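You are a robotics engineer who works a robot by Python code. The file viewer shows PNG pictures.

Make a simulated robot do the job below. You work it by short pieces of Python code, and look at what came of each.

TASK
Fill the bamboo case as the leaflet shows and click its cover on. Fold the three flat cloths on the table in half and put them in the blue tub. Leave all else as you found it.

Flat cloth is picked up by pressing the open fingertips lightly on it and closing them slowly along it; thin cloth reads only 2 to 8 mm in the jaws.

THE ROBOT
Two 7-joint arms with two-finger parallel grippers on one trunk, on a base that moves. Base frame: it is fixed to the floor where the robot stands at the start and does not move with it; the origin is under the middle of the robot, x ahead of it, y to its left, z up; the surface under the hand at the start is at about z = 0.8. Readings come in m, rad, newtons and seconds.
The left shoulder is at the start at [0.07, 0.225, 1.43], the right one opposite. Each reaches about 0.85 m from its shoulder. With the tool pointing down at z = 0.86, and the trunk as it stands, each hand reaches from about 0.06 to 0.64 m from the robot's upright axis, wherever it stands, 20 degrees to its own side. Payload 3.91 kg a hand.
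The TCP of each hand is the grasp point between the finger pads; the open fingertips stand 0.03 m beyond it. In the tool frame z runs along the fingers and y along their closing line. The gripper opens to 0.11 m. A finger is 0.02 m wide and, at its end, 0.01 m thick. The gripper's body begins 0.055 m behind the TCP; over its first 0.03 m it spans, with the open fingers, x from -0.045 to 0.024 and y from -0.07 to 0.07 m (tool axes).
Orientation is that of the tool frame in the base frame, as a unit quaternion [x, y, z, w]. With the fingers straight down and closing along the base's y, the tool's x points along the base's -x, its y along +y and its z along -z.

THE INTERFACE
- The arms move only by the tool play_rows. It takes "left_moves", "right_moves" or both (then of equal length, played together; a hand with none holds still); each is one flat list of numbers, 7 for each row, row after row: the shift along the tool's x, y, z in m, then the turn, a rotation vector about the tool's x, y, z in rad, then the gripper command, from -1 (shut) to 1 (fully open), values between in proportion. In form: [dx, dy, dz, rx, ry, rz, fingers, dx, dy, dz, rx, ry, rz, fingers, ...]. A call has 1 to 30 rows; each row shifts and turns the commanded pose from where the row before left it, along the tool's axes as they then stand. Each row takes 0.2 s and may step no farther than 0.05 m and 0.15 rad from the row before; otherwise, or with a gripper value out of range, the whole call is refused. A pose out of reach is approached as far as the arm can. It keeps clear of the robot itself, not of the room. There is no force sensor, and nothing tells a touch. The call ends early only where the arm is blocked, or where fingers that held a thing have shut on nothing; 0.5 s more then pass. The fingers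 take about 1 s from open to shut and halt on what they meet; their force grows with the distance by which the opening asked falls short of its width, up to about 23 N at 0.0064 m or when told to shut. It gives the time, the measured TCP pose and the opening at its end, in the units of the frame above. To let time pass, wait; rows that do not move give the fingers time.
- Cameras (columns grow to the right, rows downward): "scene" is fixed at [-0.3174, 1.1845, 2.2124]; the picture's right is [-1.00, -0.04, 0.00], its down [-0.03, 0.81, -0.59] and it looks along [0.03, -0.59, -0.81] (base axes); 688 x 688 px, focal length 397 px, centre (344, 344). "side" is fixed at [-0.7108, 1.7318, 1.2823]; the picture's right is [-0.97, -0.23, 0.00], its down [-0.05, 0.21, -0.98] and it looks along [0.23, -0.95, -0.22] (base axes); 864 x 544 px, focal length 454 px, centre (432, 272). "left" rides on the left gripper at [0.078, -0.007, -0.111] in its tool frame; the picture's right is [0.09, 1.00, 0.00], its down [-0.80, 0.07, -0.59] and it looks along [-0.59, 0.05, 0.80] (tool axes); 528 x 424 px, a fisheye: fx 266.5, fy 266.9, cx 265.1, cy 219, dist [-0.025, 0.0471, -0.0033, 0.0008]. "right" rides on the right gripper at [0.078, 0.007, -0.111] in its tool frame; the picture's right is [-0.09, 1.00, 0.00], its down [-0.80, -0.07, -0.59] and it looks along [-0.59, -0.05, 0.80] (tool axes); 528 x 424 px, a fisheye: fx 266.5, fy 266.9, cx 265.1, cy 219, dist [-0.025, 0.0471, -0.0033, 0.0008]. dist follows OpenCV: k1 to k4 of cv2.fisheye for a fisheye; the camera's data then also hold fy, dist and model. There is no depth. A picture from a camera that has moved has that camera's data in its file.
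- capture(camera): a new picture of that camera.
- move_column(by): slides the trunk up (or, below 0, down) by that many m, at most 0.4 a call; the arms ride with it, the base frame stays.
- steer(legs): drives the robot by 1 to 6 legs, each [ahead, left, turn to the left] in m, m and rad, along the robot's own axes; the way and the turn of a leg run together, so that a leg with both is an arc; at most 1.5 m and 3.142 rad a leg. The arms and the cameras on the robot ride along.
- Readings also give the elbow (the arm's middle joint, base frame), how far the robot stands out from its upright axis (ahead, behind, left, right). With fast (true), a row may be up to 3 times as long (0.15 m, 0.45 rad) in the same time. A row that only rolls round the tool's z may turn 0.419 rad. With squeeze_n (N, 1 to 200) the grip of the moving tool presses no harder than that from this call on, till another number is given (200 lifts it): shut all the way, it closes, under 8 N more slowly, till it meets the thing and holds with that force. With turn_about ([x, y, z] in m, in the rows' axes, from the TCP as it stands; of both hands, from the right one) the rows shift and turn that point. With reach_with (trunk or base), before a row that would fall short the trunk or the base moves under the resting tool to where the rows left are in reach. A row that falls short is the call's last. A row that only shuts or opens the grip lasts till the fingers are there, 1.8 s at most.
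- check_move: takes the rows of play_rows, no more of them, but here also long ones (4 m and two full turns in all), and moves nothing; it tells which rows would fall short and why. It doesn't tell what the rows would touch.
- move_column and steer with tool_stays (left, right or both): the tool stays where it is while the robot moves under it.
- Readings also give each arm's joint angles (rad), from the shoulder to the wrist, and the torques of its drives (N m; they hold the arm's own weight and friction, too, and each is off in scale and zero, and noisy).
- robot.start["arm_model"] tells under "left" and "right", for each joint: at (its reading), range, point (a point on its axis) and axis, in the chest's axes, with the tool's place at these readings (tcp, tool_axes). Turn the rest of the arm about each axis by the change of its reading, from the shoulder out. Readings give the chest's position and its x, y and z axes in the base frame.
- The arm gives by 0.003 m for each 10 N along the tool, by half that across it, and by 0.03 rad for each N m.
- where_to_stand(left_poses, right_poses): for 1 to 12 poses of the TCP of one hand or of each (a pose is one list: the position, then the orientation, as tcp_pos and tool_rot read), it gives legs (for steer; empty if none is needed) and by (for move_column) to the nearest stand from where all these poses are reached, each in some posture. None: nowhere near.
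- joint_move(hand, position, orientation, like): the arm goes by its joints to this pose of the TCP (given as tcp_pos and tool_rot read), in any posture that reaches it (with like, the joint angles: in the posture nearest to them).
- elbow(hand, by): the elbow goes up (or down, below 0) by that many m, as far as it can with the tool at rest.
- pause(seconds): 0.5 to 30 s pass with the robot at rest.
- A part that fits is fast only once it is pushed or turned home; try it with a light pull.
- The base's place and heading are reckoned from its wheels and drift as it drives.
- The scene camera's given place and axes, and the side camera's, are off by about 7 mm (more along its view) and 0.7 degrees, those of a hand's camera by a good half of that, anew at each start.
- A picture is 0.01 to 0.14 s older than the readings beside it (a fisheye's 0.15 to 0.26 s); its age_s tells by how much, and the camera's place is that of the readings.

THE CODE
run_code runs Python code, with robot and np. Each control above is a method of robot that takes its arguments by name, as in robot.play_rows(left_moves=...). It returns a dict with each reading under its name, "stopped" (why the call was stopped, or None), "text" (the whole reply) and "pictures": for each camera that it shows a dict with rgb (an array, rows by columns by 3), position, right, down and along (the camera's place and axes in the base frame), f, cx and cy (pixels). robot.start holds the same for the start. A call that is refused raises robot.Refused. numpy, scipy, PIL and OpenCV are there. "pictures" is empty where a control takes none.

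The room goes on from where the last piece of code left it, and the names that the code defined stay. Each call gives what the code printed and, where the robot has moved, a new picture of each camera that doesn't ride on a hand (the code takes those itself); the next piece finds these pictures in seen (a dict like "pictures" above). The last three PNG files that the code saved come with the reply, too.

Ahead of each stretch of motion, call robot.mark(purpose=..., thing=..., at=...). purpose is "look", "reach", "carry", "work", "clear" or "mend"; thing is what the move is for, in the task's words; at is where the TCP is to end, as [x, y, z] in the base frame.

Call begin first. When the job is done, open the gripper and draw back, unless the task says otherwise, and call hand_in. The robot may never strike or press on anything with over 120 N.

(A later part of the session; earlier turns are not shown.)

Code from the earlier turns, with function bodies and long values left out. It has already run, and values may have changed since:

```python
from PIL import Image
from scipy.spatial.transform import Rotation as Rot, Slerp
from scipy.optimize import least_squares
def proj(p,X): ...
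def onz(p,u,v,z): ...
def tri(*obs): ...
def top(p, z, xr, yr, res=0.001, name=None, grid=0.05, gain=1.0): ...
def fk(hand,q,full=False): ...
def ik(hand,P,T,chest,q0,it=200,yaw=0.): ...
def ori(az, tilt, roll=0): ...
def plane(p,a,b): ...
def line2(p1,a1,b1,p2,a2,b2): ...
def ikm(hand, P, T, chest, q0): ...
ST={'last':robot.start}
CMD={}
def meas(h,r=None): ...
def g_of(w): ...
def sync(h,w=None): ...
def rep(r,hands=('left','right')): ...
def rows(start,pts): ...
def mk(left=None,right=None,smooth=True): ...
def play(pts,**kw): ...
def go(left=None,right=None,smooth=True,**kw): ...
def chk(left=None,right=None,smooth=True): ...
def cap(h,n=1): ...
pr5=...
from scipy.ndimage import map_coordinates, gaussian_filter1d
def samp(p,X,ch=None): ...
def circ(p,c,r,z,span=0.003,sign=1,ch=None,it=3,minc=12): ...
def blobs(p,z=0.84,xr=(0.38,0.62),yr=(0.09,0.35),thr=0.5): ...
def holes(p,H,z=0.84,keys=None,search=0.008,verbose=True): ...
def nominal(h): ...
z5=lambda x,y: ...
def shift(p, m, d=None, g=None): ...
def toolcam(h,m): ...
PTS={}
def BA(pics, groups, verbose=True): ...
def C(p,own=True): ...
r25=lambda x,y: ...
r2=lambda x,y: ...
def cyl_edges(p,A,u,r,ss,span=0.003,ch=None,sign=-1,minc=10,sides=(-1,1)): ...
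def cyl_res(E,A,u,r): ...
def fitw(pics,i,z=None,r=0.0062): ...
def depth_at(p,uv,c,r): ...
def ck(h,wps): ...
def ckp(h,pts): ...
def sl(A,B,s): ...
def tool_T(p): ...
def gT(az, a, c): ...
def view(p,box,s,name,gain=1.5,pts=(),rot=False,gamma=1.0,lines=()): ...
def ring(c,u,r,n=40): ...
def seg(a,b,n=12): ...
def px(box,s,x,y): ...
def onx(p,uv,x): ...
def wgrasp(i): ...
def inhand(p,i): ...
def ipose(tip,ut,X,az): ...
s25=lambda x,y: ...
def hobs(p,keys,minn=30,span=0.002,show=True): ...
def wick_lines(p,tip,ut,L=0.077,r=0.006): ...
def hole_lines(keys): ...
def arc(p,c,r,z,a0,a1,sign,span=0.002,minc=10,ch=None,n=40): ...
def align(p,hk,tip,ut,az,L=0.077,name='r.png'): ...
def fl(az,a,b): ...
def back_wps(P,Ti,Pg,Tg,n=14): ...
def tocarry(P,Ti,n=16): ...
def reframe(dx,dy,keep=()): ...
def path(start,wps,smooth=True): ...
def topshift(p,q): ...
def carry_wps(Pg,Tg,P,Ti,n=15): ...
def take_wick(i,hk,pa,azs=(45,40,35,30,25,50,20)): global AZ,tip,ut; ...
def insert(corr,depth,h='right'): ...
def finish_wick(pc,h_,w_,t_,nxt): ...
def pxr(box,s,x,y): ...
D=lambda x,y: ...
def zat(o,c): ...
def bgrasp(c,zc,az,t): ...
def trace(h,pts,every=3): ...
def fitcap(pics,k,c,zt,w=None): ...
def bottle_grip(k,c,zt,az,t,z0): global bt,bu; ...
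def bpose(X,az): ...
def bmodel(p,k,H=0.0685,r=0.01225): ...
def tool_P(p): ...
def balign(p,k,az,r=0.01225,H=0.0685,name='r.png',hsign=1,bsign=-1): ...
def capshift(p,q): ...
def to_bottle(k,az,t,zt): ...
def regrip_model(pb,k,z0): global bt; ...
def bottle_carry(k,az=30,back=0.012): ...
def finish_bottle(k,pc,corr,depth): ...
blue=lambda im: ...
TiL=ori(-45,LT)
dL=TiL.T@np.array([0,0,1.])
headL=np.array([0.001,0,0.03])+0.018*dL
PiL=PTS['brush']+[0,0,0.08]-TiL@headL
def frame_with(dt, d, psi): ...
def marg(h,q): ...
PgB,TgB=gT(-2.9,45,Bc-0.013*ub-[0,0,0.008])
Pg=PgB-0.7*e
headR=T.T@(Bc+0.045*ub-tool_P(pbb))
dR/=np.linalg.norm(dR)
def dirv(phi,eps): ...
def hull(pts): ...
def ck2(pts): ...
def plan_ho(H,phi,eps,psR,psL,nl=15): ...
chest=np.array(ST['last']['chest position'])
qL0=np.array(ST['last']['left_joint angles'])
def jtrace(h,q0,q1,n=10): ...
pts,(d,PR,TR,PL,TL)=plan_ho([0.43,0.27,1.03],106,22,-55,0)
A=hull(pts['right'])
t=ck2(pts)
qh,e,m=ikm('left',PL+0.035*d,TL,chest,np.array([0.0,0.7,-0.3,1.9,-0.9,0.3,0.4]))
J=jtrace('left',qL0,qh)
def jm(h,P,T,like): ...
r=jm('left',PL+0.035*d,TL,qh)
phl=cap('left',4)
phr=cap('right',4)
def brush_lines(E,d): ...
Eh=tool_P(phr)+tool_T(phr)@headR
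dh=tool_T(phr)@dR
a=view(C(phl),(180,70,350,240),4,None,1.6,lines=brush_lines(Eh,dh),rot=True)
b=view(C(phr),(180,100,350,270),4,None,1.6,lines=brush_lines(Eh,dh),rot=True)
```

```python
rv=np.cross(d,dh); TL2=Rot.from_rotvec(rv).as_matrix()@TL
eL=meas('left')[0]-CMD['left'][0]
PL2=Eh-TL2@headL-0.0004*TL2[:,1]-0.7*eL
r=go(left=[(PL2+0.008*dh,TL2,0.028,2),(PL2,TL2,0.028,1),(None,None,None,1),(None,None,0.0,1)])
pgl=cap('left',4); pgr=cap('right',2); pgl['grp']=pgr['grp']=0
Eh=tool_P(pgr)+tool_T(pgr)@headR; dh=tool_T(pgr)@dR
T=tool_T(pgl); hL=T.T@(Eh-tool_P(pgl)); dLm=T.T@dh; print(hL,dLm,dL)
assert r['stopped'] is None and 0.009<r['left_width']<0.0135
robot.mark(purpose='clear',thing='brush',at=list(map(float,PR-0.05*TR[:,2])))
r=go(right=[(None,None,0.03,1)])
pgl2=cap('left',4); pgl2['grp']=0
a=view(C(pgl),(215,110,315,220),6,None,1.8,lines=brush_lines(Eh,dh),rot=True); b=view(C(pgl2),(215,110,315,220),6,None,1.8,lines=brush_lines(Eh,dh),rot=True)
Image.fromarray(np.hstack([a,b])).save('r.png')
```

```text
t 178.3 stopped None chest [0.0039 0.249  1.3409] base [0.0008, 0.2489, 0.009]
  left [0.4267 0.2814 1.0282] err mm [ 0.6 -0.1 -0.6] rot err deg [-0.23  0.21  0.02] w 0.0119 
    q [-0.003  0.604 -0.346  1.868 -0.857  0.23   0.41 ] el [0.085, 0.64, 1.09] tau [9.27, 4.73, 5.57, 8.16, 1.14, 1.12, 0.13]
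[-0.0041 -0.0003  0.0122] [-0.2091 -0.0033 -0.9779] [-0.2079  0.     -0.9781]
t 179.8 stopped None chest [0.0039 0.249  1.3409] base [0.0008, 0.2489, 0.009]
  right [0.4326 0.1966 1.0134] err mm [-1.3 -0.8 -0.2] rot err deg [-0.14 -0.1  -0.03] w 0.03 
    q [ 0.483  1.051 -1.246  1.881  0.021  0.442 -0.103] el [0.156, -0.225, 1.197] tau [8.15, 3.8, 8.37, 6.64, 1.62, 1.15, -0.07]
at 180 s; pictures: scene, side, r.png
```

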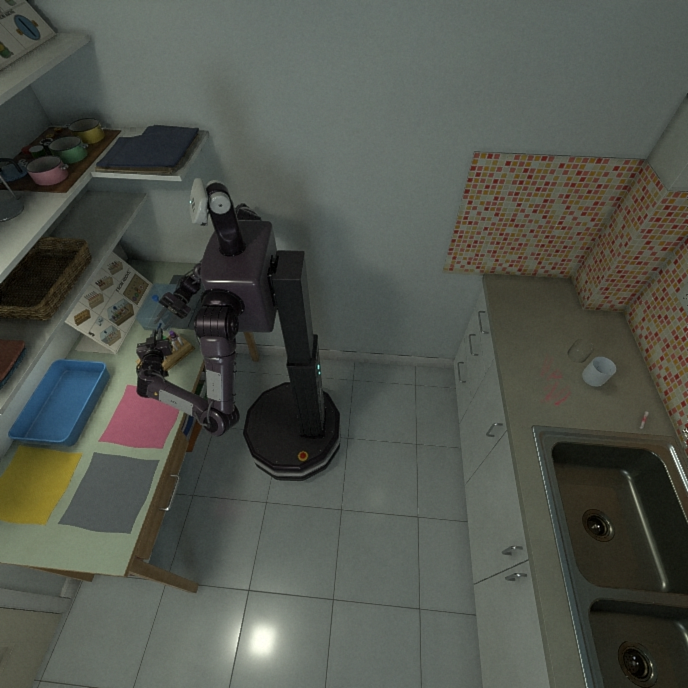

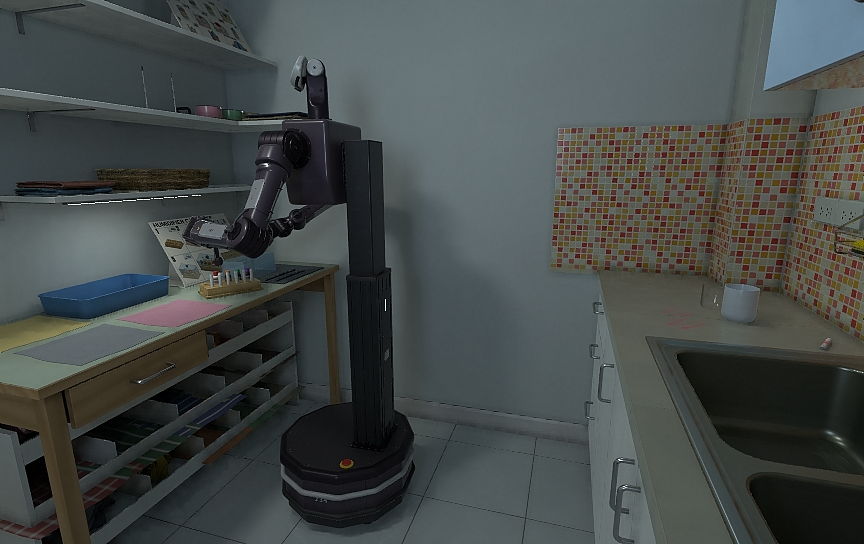

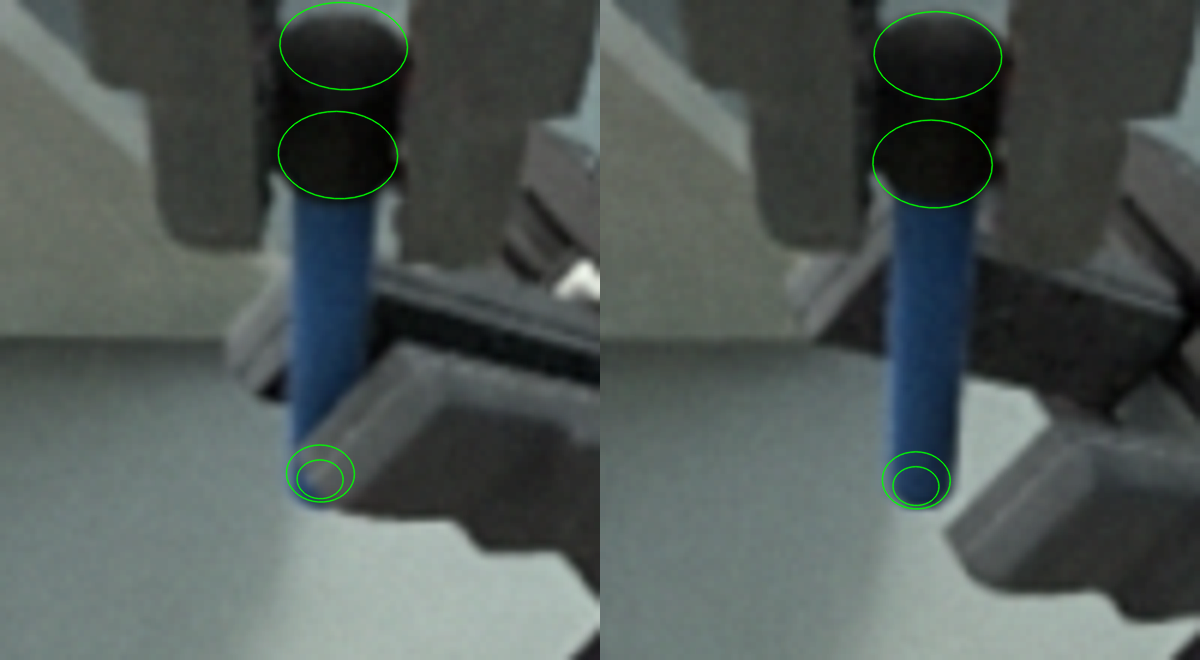

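```python
T=tool_T(pgl2); hL=T.T@(Eh-tool_P(pgl2)); dLm=T.T@dh; print(hL,dLm)
hL[1]=0; dLm[1]=0; dLm/=np.linalg.norm(dLm); tipL=hL-0.0775*dLm
tl=np.degrees(np.arctan2(-dLm[0],-dLm[2])); TiL=ori(-45,tl); print(tl,TiL@dLm)
Ph=PTS['brush']+[0,0,0.005]-TiL@tipL; print(Ph)
Pr,Tr=CMD['right'][:2]; Pl,Tl=CMD['left'][:2]
Tc=ori(-3,0); Pc0=np.array([0.50,-0.018,0.955])
wr=[(Pr-0.04*Tr[:,2],Tr,0.03,3),([0.44,0.08,1.02],sl(Tr,Tc,0.3),0.05,5),(Pc0,Tc,0.05,11)]
wl=[(Pl,Tl,0,2),(Pl+[0.02,0.025,0.0],sl(Tl,TiL,0.1),0,2),(Ph+[-0.005,0.01,0.058],TiL,0,10),(Ph+[0,0,0.02],TiL,0,3),(Ph,TiL,0,2)]
pts=mk(left=wl,right=wr); 
print('tip',np.array([p+t@tipL for p,t,w in pts['left']])[::2].round(3).tolist())
for h in pts:
    A=hull(pts[h]); hi=A[A[...,2]>1.165]; print(h,'min z',A[...,2].min(1).round(3),'max x above 1.165',hi[:,0].max() if len(hi) else None)
q=dict(left=pts['left']+[[Ph-[0,0,0.03],TiL,0]],right=pts['right']+[pts['right'][-1]])
t=ck2(q); print(t)
if 'every' in t:
    robot.mark(purpose='carry',thing='brush',at=list(map(float,Ph-[0,0,0.031])))
    r=play(pts)
    pil=cap('left',5); pir=cap('right',5); pil['grp']=pir['grp']=0
    view(C(pil),(100,0,430,280),3,'l.png',1.3,rot=True); view(C(pir),(0,0,528,280),2.5,'r.png',1.3,rot=True)
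```

```text
[-0.0033  0.0002  0.0127] [-0.2095 -0.0031 -0.9778]
12.092644989738677 [-0.  0.  1.]
[0.5535 0.2859 0.9333]
tip [[0.449, 0.2, 1.001], [0.458, 0.214, 0.996], [0.482, 0.234, 0.983], [0.506, 0.245, 0.964], [0.529, 0.257, 0.945], [0.545, 0.271, 0.926], [0.553, 0.285, 0.909], [0.555, 0.288, 0.892], [0.558, 0.282, 0.864], [0.558, 0.282, 0.844]]
left min z [0.942 0.942 0.947 0.953 0.965 0.976 0.987 0.992 0.987 0.982 0.976 0.971 0.965 0.96  0.95  0.935 0.922 0.911 0.902 0.902] max x above 1.165 0.5616488162523263
right min z [0.936 0.938 0.939 0.94  0.942 0.947 0.954 0.962 0.97  0.979 0.982 0.979 0.975 0.97  0.964 0.957 0.949 0.941 0.933 0.925] max x above 1.165 0.5005086801671198
every row is in reach
t 184.9 stopped None chest [0.0065 0.2481 1.3405] base [0.0008, 0.2489, 0.009]
  left [0.554  0.2858 0.9331] err mm [ 0.5 -0.1 -0.2] rot err deg [ 0.02 -0.1  -0.18] w 0.0119 
    q [ 1.138  0.319 -1.374  1.222 -1.239 -0.407  1.524] el [0.334, 0.552, 1.222] tau [19.64, -0.04, 7.47, 3.74, 0.57, -0.03, 0.12]
  right [ 0.4985 -0.0191  0.9552] err mm [-1.5 -1.1  0.2] rot err deg [-0.24 -0.22  0.02] w 0.05 
    q [ 1.127  0.859 -1.316  1.515 -1.459 -0.286  2.234] el [0.266, -0.188, 1.255] tau [12.72, 2.46, 9.7, 2.22, 0.04, 0.04, 0.0]
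at 185 s; pictures: scene, side, l.png, r.png
```

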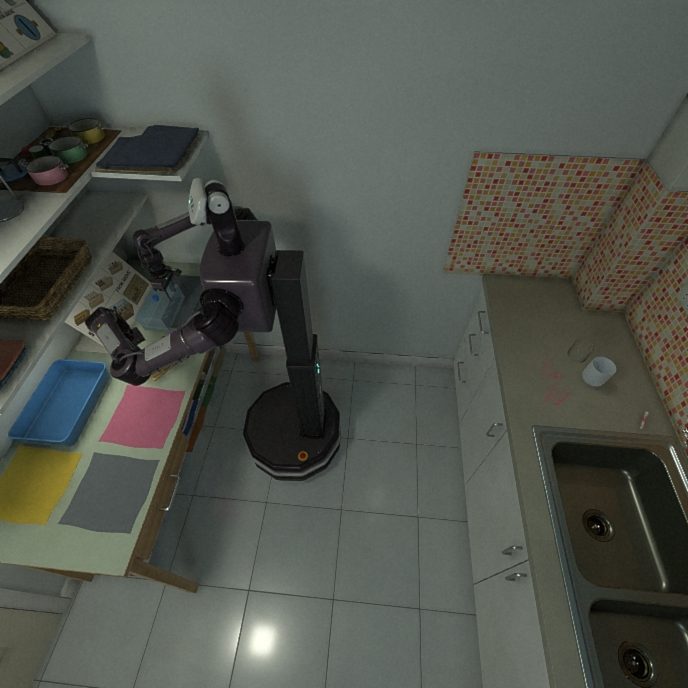

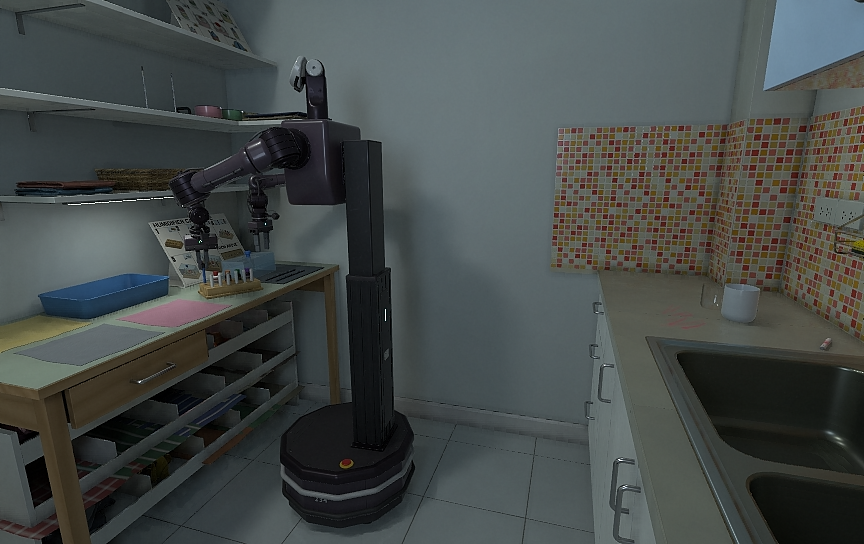

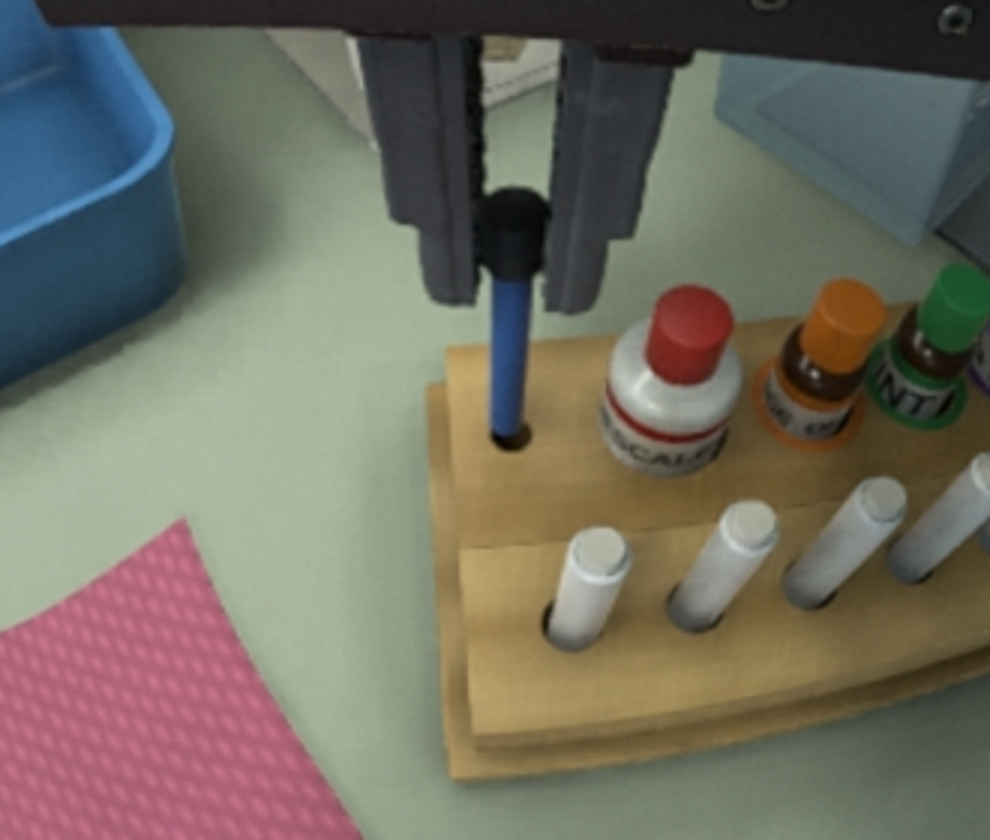

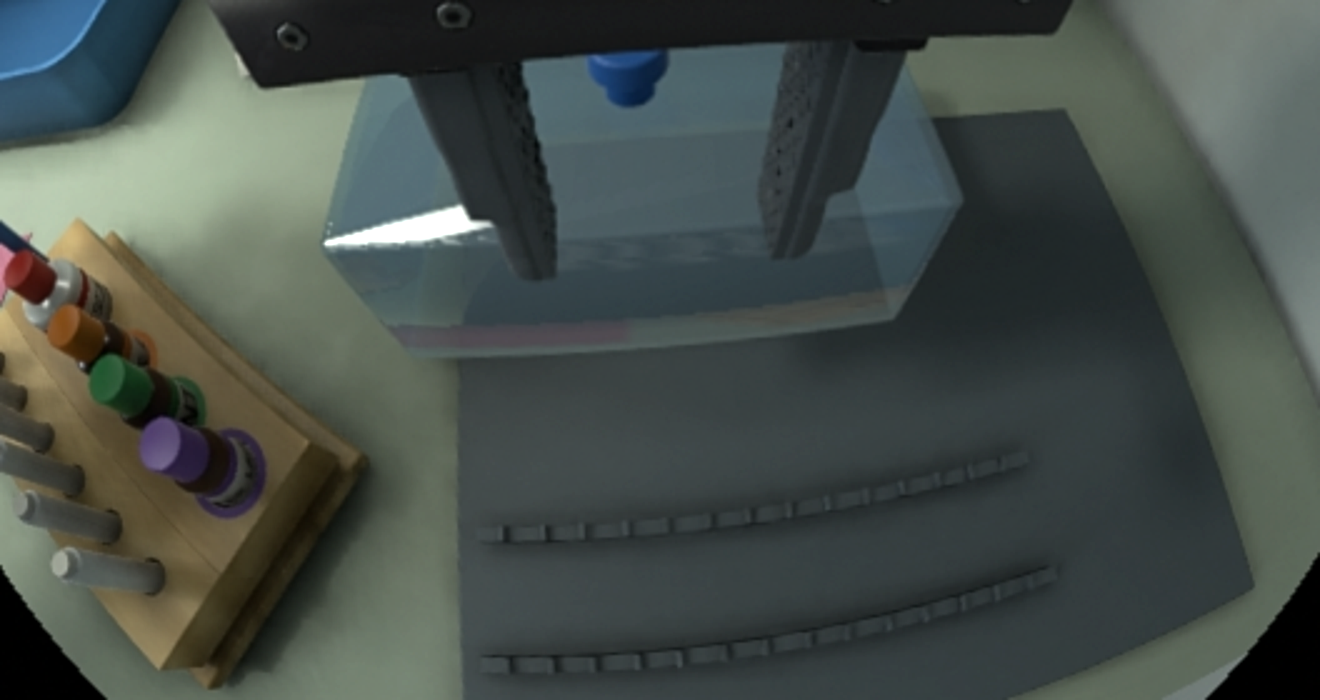

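```python
def arm_pts(h):
    r=ST['last']; Rc=np.array(r['chest axes']).T
    return fk(h,np.array(r[h+'_joint angles']),True)[2]@Rc.T+np.array(r['chest position'])
print(arm_pts('left')[3:].round(3),arm_pts('right')[3:].round(3))
def bralign(p):
    c=C(p,False); P=tool_P(p); T=tool_T(p); X=P+T@tipL; u=-T@dLm; z=PTS['brush'][2]; az=-45
    f=np.array([np.cos(np.radians(az)),np.sin(np.radians(az))]); FL=np.array([f,[-f[1],f[0]]])
    print('tip height %.1f'%((X[2]-z)*1e3),'model-hole',np.round(FL@(X-PTS['brush'])[:2]*1e3,2),'lean',np.round(np.degrees(FL@u[:2]),2))
    red=lambda im:im[...,0]
    h,nh=arc(c,PTS['brush'],0.0054,z,az+100,az+280,1,span=0.003,ch=red); print('hole seen-model',np.round(FL@(h-PTS['brush'][:2])*1e3,2),nh)
    n=np.r_[FL[1],0]
    for ss in (np.linspace(-0.02,-0.008,10),np.linspace(-0.05,-0.035,10)):
        E=cyl_edges(c,X,u,0.0044,ss,span=0.002,ch=blue,minc=5)
        s=least_squares(lambda x:cyl_res(E,X+n*x[0],u,x[1]),[0,0.0044],loss='cauchy',f_scale=0.2,x_scale=0.001); print('left %.2f d %.2f'%(s.x[0]*1e3,s.x[1]*2e3),len(E))
    S=X-0.0015*u
    w,nw=arc(c,S[:2],0.0044,S[2],az+115,az+245,-1,span=0.0025,ch=lambda im:im[...,2],minc=5); print('tip seen-model',np.round(FL@(w-S[:2])*1e3,2),nw,'tip-hole',np.round(FL@(w-h)*1e3,2))
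    Ls=[ring(np.r_[h,z],[0,0,1],0.0054),ring(np.r_[w,S[2]],[0,0,1],0.0044)]
    uv=proj(c,X).round().astype(int); box=(uv[0]-20,uv[1]-16,uv[0]+20,uv[1]+24)
    Image.fromarray(np.hstack([view(c,box,14,None,1.6,lines=Ls,rot=True),view(c,box,14,None,1.6,rot=True)])).save('l.png'); return h,w
h_,w_=bralign(pil)
```

```text
[[0.335 0.549 1.222]
 [0.531 0.344 1.188]
 [0.522 0.312 1.121]
 [0.53  0.304 1.067]] [[ 0.267 -0.191  1.253]
 [ 0.506 -0.038  1.219]
 [ 0.494 -0.02   1.147]
 [ 0.494 -0.02   1.092]]
tip height 4.6 model-hole [-0.21  1.26] lean [-0.05  0.12]
hole seen-model [-0.84 -0.7 ] 40
left -0.06 d 8.18 20
left -0.04 d 7.76 20
tip seen-model [-0.35 -0.36] 32 tip-hole [0.29 1.6 ]
at 185 s; pictures: l.png
```

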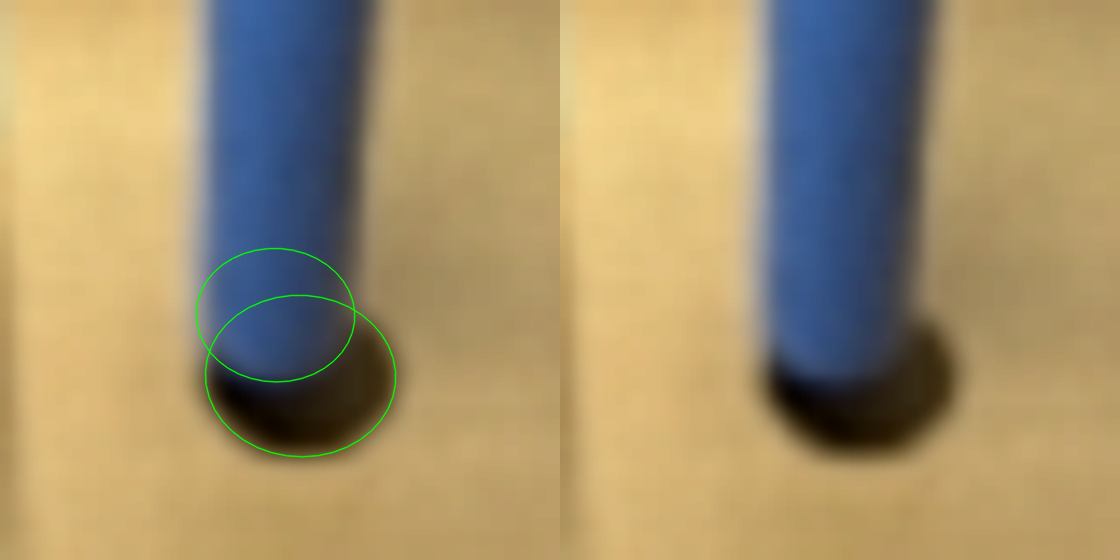

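```python
Pc=CMD['left'][0]+fl(-45,-0.2,-1.75)
go(left=[(Pc-[0,0,0.004],None,None,2)])
pil2=cap('left',5); pil2['grp']=0
h_,w_=bralign(pil2)
```

```text
t 185.7 stopped None chest [0.0064 0.248  1.3405] base [0.0008, 0.2489, 0.009]
  left [0.5521 0.2846 0.9294] err mm [ 0.  -0.2  0.1] rot err deg [ 0.02 -0.1  -0.18] w 0.0119 
    q [ 1.131  0.318 -1.377  1.222 -1.23  -0.41   1.522] el [0.333, 0.552, 1.22] tau [18.82, -0.06, 7.32, 3.55, 0.68, 0.03, 0.12]
tip height 0.8 model-hole [-0.82 -1.04] lean [-0.07  0.13]
hole seen-model [-1.71 -0.82] 40
left -0.01 d 8.13 20
left -0.10 d 7.87 20
tip seen-model [-0.46 -0.12] 38 tip-hole [ 0.43 -0.35]
at 186 s; pictures: scene, side, l.png
```

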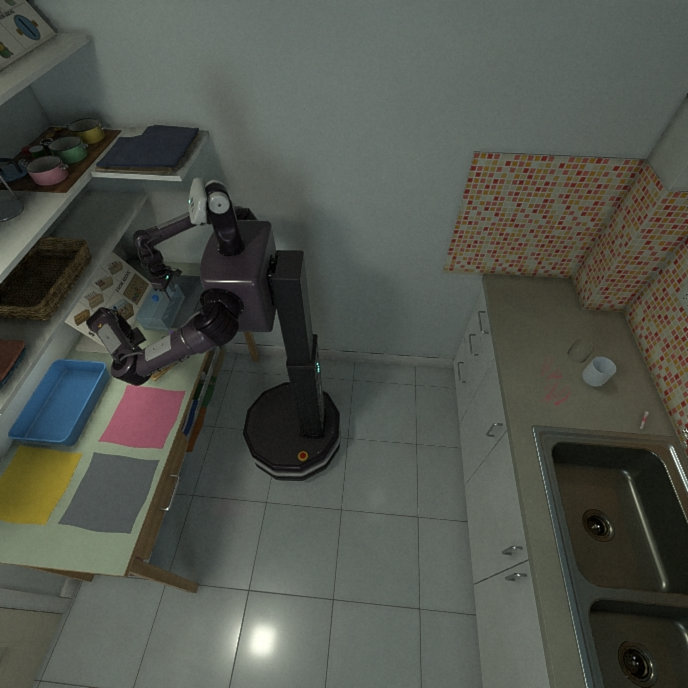

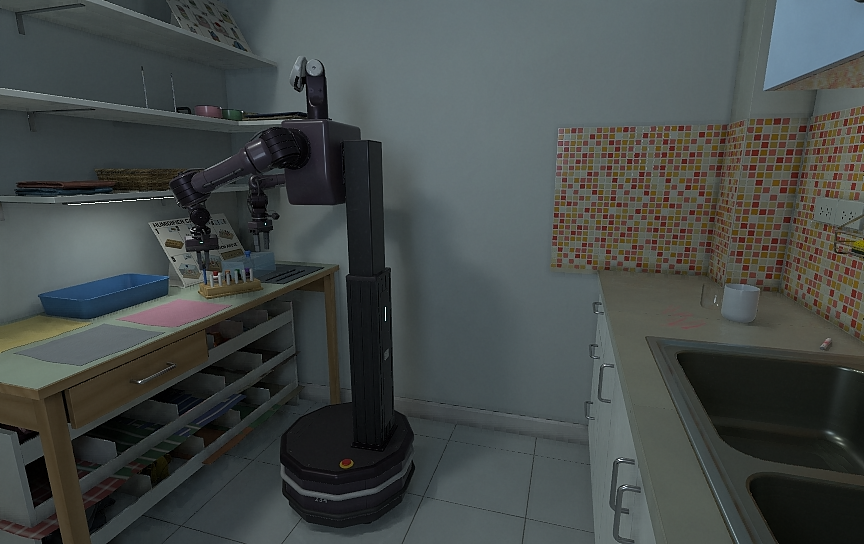

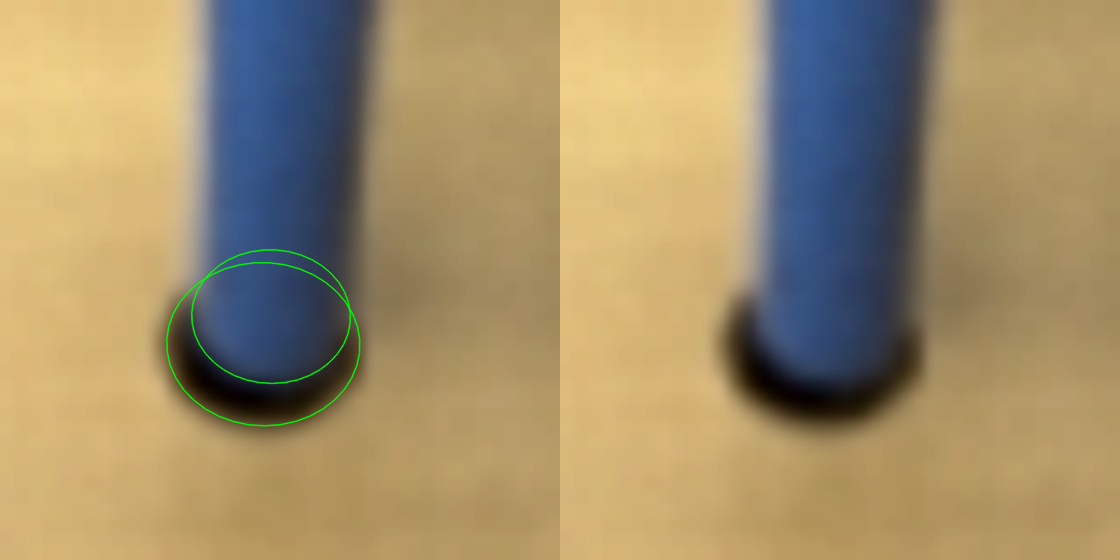

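```python
ok,pe=insert(fl(-45,-0.3,0.3),0.026,'left'); print(ok)
box=(215,105,330,235); a=view(C(pil2),box,4,None,1.6,rot=True); b=view(C(pe),box,4,None,1.6,rot=True); ims=[a,b]
if ok:
    robot.mark(purpose='clear',thing='brush',at=list(map(float,CMD['left'][0]+[0,0,0.04])))
    go(left=[(None,None,0.023,1)])
    plf=cap('left',5); plf['grp']=0; ims.append(view(C(plf),box,4,None,1.6,rot=True))
Image.fromarray(np.hstack(ims)).save('l.png')
```

```text
t 187.2 stopped None chest [0.0065 0.248  1.3406] base [0.0008, 0.2489, 0.009]
  left [0.5526 0.2846 0.9029] err mm [ 0.5 -0.6 -0.4] rot err deg [ 0.03 -0.11 -0.28] w 0.0119 
    q [ 1.096  0.298 -1.4    1.164 -1.166 -0.414  1.468] el [0.33, 0.546, 1.21] tau [18.91, -1.1, 7.27, 3.53, 0.73, 0.2, 0.05]
True
t 187.9 stopped None chest [0.0064 0.2481 1.3405] base [0.0008, 0.2489, 0.009]
  left [0.5528 0.2844 0.903 ] err mm [ 0.7 -0.8 -0.3] rot err deg [ 0.18 -0.04 -0.28] w 0.0227 
    q [ 1.098  0.297 -1.4    1.162 -1.168 -0.414  1.468] el [0.33, 0.546, 1.21] tau [19.56, -0.62, 7.24, 3.52, 0.6, 0.1, 0.09]
at 188 s; pictures: scene, side, l.png
```

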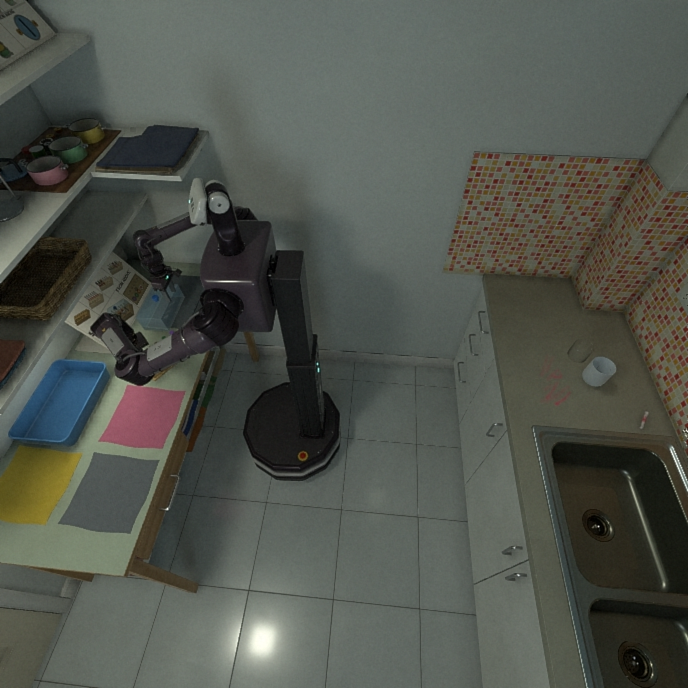

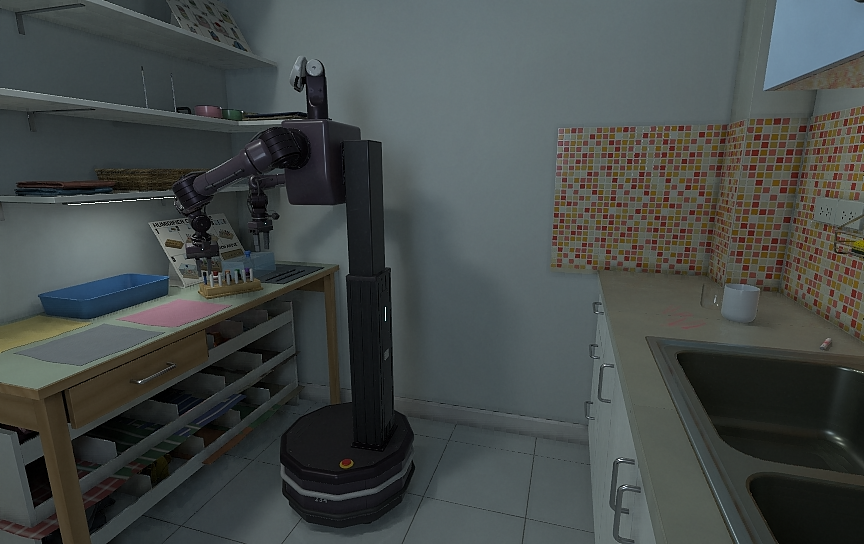

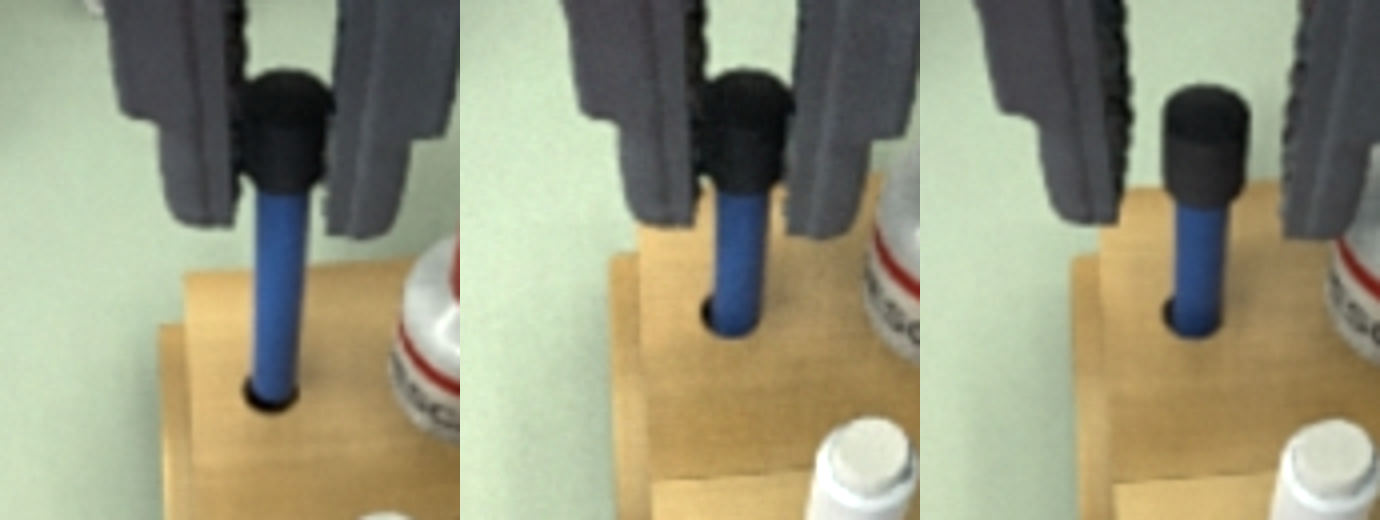

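```python
Pl,Tl=CMD['left'][:2]; To=ori(-75,35); Po=np.array([0.49,0.44,0.935])
wl=[(Pl-0.03*Tl[:,2],Tl,0.023,2),([0.52,0.35,0.955],sl(Tl,To,0.4),0.06,3),(Po,To,0.09,4)]
pts=mk(left=wl); t=ck2(pts); print(t); assert 'every' in t
robot.mark(purpose='clear',thing='brush',at=list(map(float,Po)))
r=play(pts)
pol=cap('left',6); pol['grp']=0
robot.mark(purpose='reach',thing='cover',at=[0.578,-0.018,0.92])
r=robot.elbow(hand='right',by=-0.16); rep(r); print(r['text'][-400:])
print(arm_pts('right')[3:].round(3))
por=cap('right',6); por['grp']=0
view(C(pol),(0,0,528,280),2.5,'l.png',1.3,rot=True); view(C(por),(0,0,528,280),2.5,'r.png',1.5,rot=True);
```

```text
every row is in reach
t 190.9 stopped None chest [0.0057 0.2497 1.3406] base [0.0008, 0.249, 0.009]
  left [0.4904 0.44   0.9346] err mm [ 0.4  0.  -0.4] rot err deg [ 0.17 -0.17  0.05] w 0.0899 
    q [ 0.913  1.018 -1.295  1.635 -0.867  0.105  0.721] el [0.208, 0.721, 1.239] tau [13.97, 4.79, 8.21, 3.06, 1.06, 0.41, 0.12]
t 191.4 stopped None chest [0.0057 0.2496 1.3406] base [0.0008, 0.249, 0.009]
  left [0.4904 0.4399 0.9345] err mm [ 0.4 -0.1 -0.5] rot err deg [ 0.17 -0.17  0.05] w 0.0899 
    q [ 0.913  1.018 -1.295  1.635 -0.867  0.105  0.721] el [0.208, 0.721, 1.239] tau [14.17, 5.36, 8.43, 2.89, 1.04, 0.5, 0.13]
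  right [ 0.4983 -0.0173  0.9559] err mm [-1.7  0.7  0.9] rot err deg [-0.24 -0.22  0.02] w 0.05 
    q [ 1.127  0.855 -1.316  1.511 -1.459 -0.286  2.234] el [0.266, -0.188, 1.255] tau [13.25, 2.3, 9.37, 2.18, 0.0, 0.14, -0.07]
ques: [13.25, 2.3, 9.37, 2.18, 0.0, 0.14, -0.07]
right_elbow: [0.266, -0.188, 1.255]
right hand out of reach, approached as far as the arm can: row 1
trunk travel left (down, up): [-0.836, 0.104]
robot x, y, heading: [0.0008, 0.249, 0.009]
stands out: [0.56, 0.26, 0.54, 0.51]
chest position: [0.0057, 0.2496, 1.3406]
chest axes: [[1.0, 0.007, -0.0041], [-0.007, 1.0, -0.0002], [0.0041, 0.0002, 1.0]]
[[ 0.267 -0.189  1.254]
 [ 0.506 -0.036  1.219]
 [ 0.494 -0.018  1.147]
 [ 0.494 -0.018  1.092]]
at 191 s; pictures: scene, side, l.png, r.png
```

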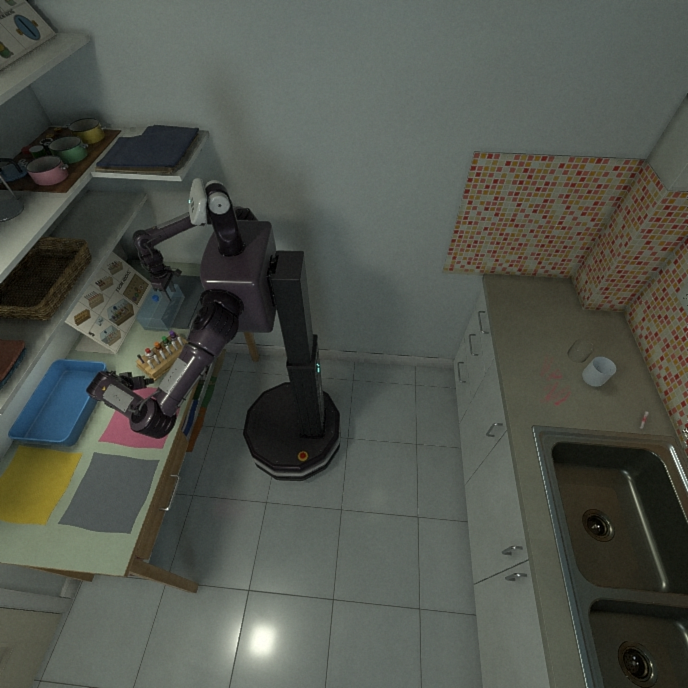

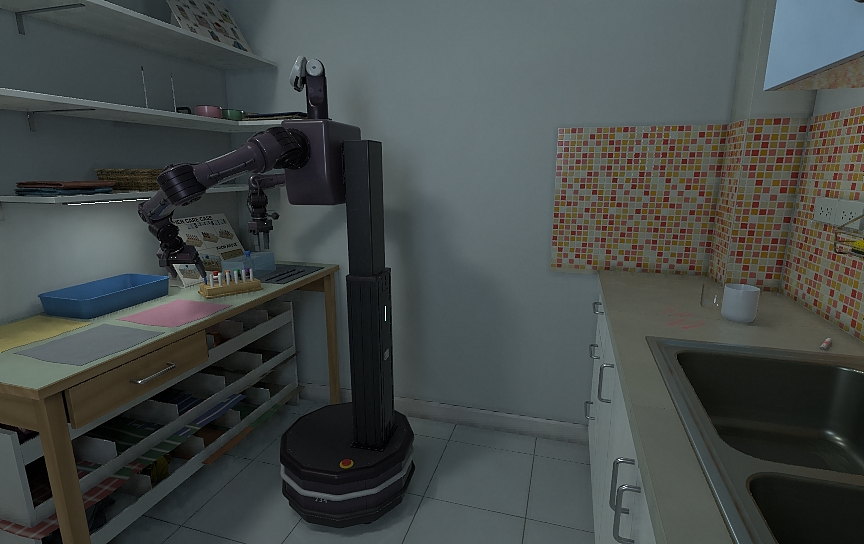

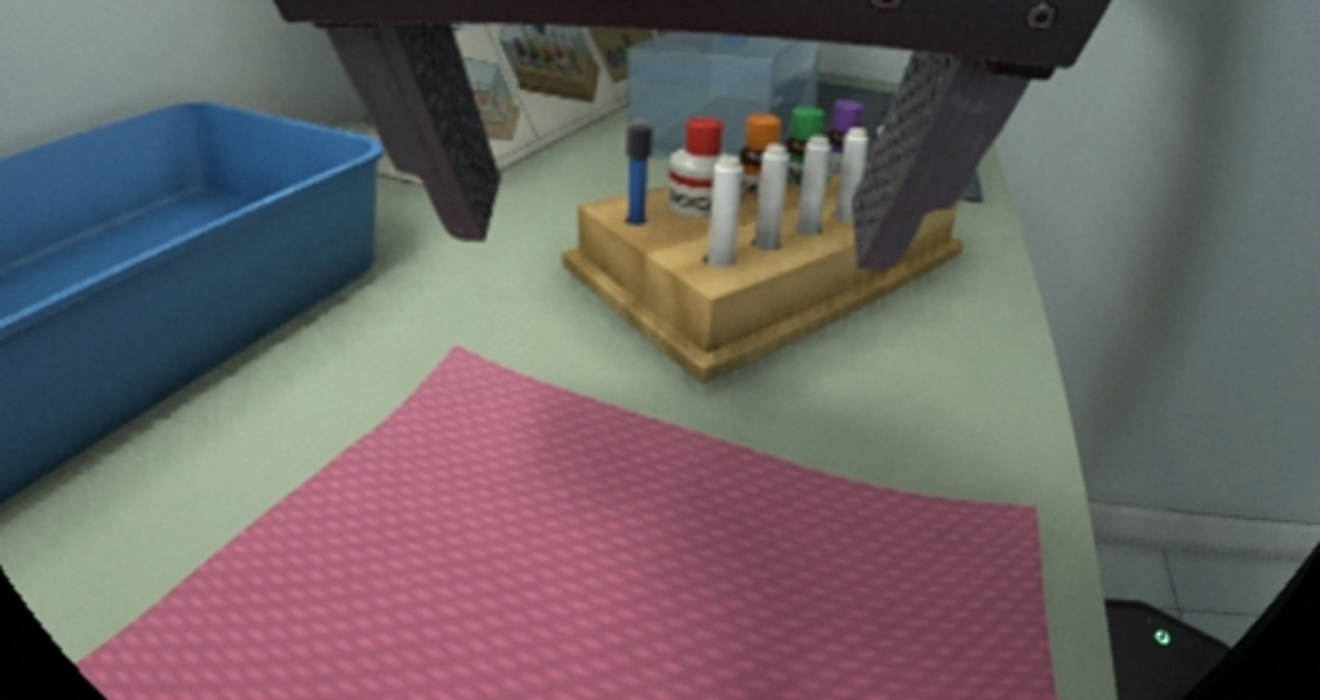

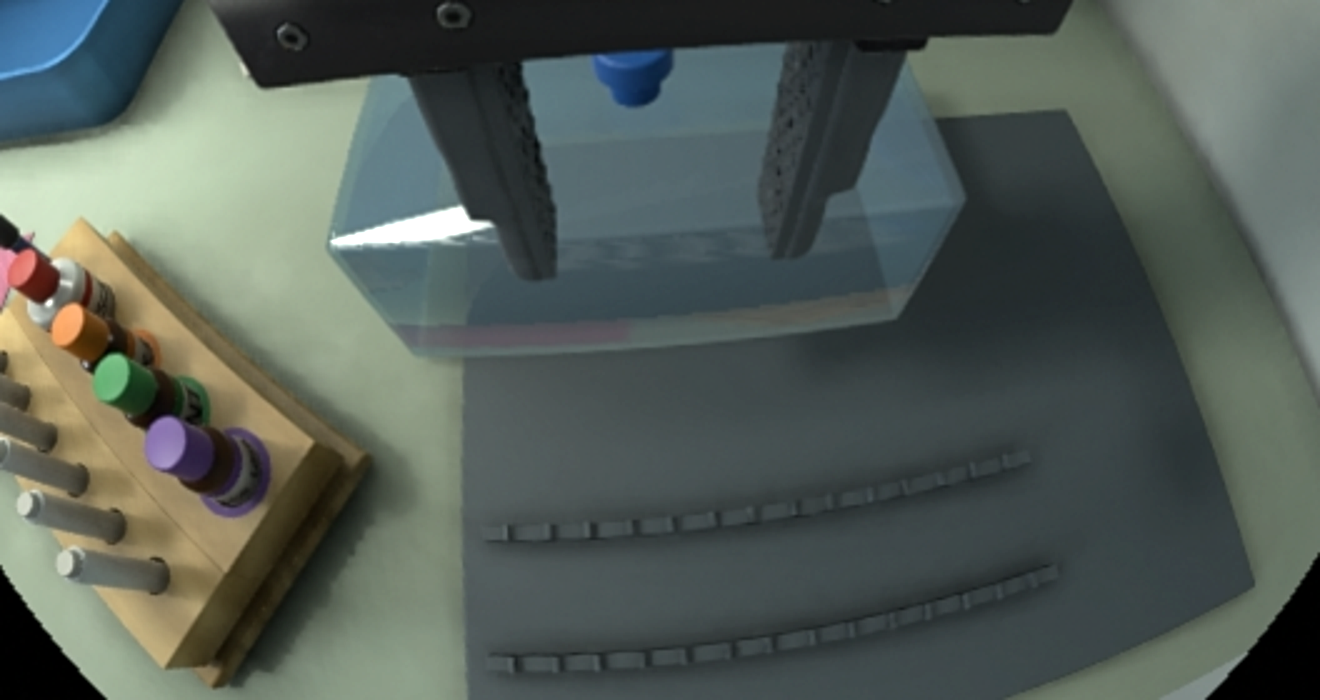

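```python
sync('right'); CMD['right'][1]=tool_T(por)
chest=np.array(ST['last']['chest position']); qn=np.array(ST['last']['right_joint angles'])
for t in (15,25):
  for az in (-3,20,35):
    T1=ori(az,t); T2=ori(az-32,t); P1=np.array([0.578,-0.018,0.889])-0.03*T1[:,2]; P2=np.array([0.49,0.23,0.895])-0.03*T2[:,2]
    wp=[(P1+[-0.03,0,0.015],T1,0.05,4),(P1,T1,0.05,2),(P1+[0,0,0.02],T1,0,2),(P1+[-0.08,0.03,0.10],T1,0,4),(P2+[0,0,0.095],T2,0,7),(P2,T2,0,4)]
    pts=mk(right=wp); q=qn; hi=[]
    for p,tt,w in pts['right']:
        q,e=ik('right',p,tt,chest,q,30); hi.append(fk('right',q,True)[2][4]+chest)
    print(t,az,ck2(pts)[:120],'j5 at knob',hi[5].round(3),q.round(2))
# edge tools
def line_edges(p,A,B,n=20,span=0.003,ch=None,sign=0,minc=4,s0=0.08,s1=0.92):
    o=np.asarray(p['position']); A=np.array(A);B=np.array(B); u=(B-A)/np.linalg.norm(B-A); rr=np.linspace(-span,span,61)
    cs=A+np.linspace(s0,s1,n)[:,None]*(B-A); nn=np.cross(u,cs-o); nn/=np.linalg.norm(nn,axis=1)[:,None]
    Xs=cs[:,None,:]+nn[:,None,:]*rr[None,:,None]; I=samp(p,Xs,ch); G=gaussian_filter1d(I,3,axis=1,order=1); G=np.abs(G) if sign==0 else sign*G; out=[]
    for i in range(n):
        if np.isnan(I[i]).any(): continue
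        j=G[i].argmax()
        if 2<j<58 and abs(I[i,min(j+12,60)]-I[i,max(j-12,0)])>minc:
            d=Xs[i,j]-o; out.append((o,d/np.linalg.norm(d),0))
    return out
def box(c,yaw,L,W,z0,z1):
    a=np.array([np.cos(np.radians(yaw)),np.sin(np.radians(yaw)),0]); b=np.array([a[1],-a[0],0])   # a: to the left end, b: to the far side
    V={}
    for nm,sa,sb in (('NL',1,-1),('NR',-1,-1),('FR',-1,1),('FL',1,1)):
        for zz,z in (('b',z0),('t',z1)): V[nm+zz]=np.array([c[0],c[1],z])+sa*L/2*a+sb*W/2*b
    return V
EDG=[(a+z,b+z) for z in 'bt' for a,b in (('NL','NR'),('NR','FR'),('FR','FL'),('FL','NL'))]+[(a+'b',a+'t') for a in('NL','NR','FR','FL')]
def blines3(V,ed=EDG): return [seg(V[a],V[b],16) for a,b in ed]
Vc=box([0.577,-0.019],87,0.213,0.112,0.8067,0.888)
cc=(PTS['h1']+PTS['h6'])/2+0.0265*np.array([0.817,-0.577,0]); print(cc)
Vb=box(cc,54.7,0.205,0.104,0.812,0.839)
view(C(por),(120,120,420,270),4.5,'r.png',1.6,rot=True,lines=blines3(Vc))
view(C(pr5),(120,0,440,150),4.5,'l.png',1.3,rot=True,lines=blines3(Vb));
```

```text
15 -3 right hand would fall short: row 16, 17, 18, 19 (row 16: joint 5, 7 at its end (1 is at the shoulder); short by 0.046 m  j5 at knob [ 0.516 -0.042  1.171] [ 0.81  0.19 -1.1   1.32 -1.44 -1.04  2.97]
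15 20 right hand would fall short: row 18, 19 (row 18: joint 5, 7 at its end (1 is at the shoulder); short by 0.004 m and 0.01 j5 at knob [ 0.515 -0.063  1.171] [ 1.17  0.24 -1.58  1.44 -1.35 -0.62  2.92]
15 35 every row is in reach j5 at knob [ 0.509 -0.075  1.178] [ 1.27  0.3  -1.71  1.52 -1.2  -0.51  2.68]
25 -3 every row is in reach j5 at knob [ 0.471 -0.048  1.153] [ 0.41  0.08 -0.78  1.51 -0.8  -1.69  2.14]
25 20 right hand would fall short: row 18, 19 (row 18: joint 5, 7 at its end (1 is at the shoulder); short by 0.02 m and 0.052 j5 at knob [ 0.47  -0.082  1.153] [ 1.06  0.26 -1.52  1.52 -1.36 -0.91  2.94]
25 35 every row is in reach j5 at knob [ 0.452 -0.102  1.169] [ 1.2   0.35 -1.71  1.64 -1.12 -0.76  2.67]
[0.4868 0.2294 0.8391]
at 191 s; pictures: scene, side, r.png, l.png
```

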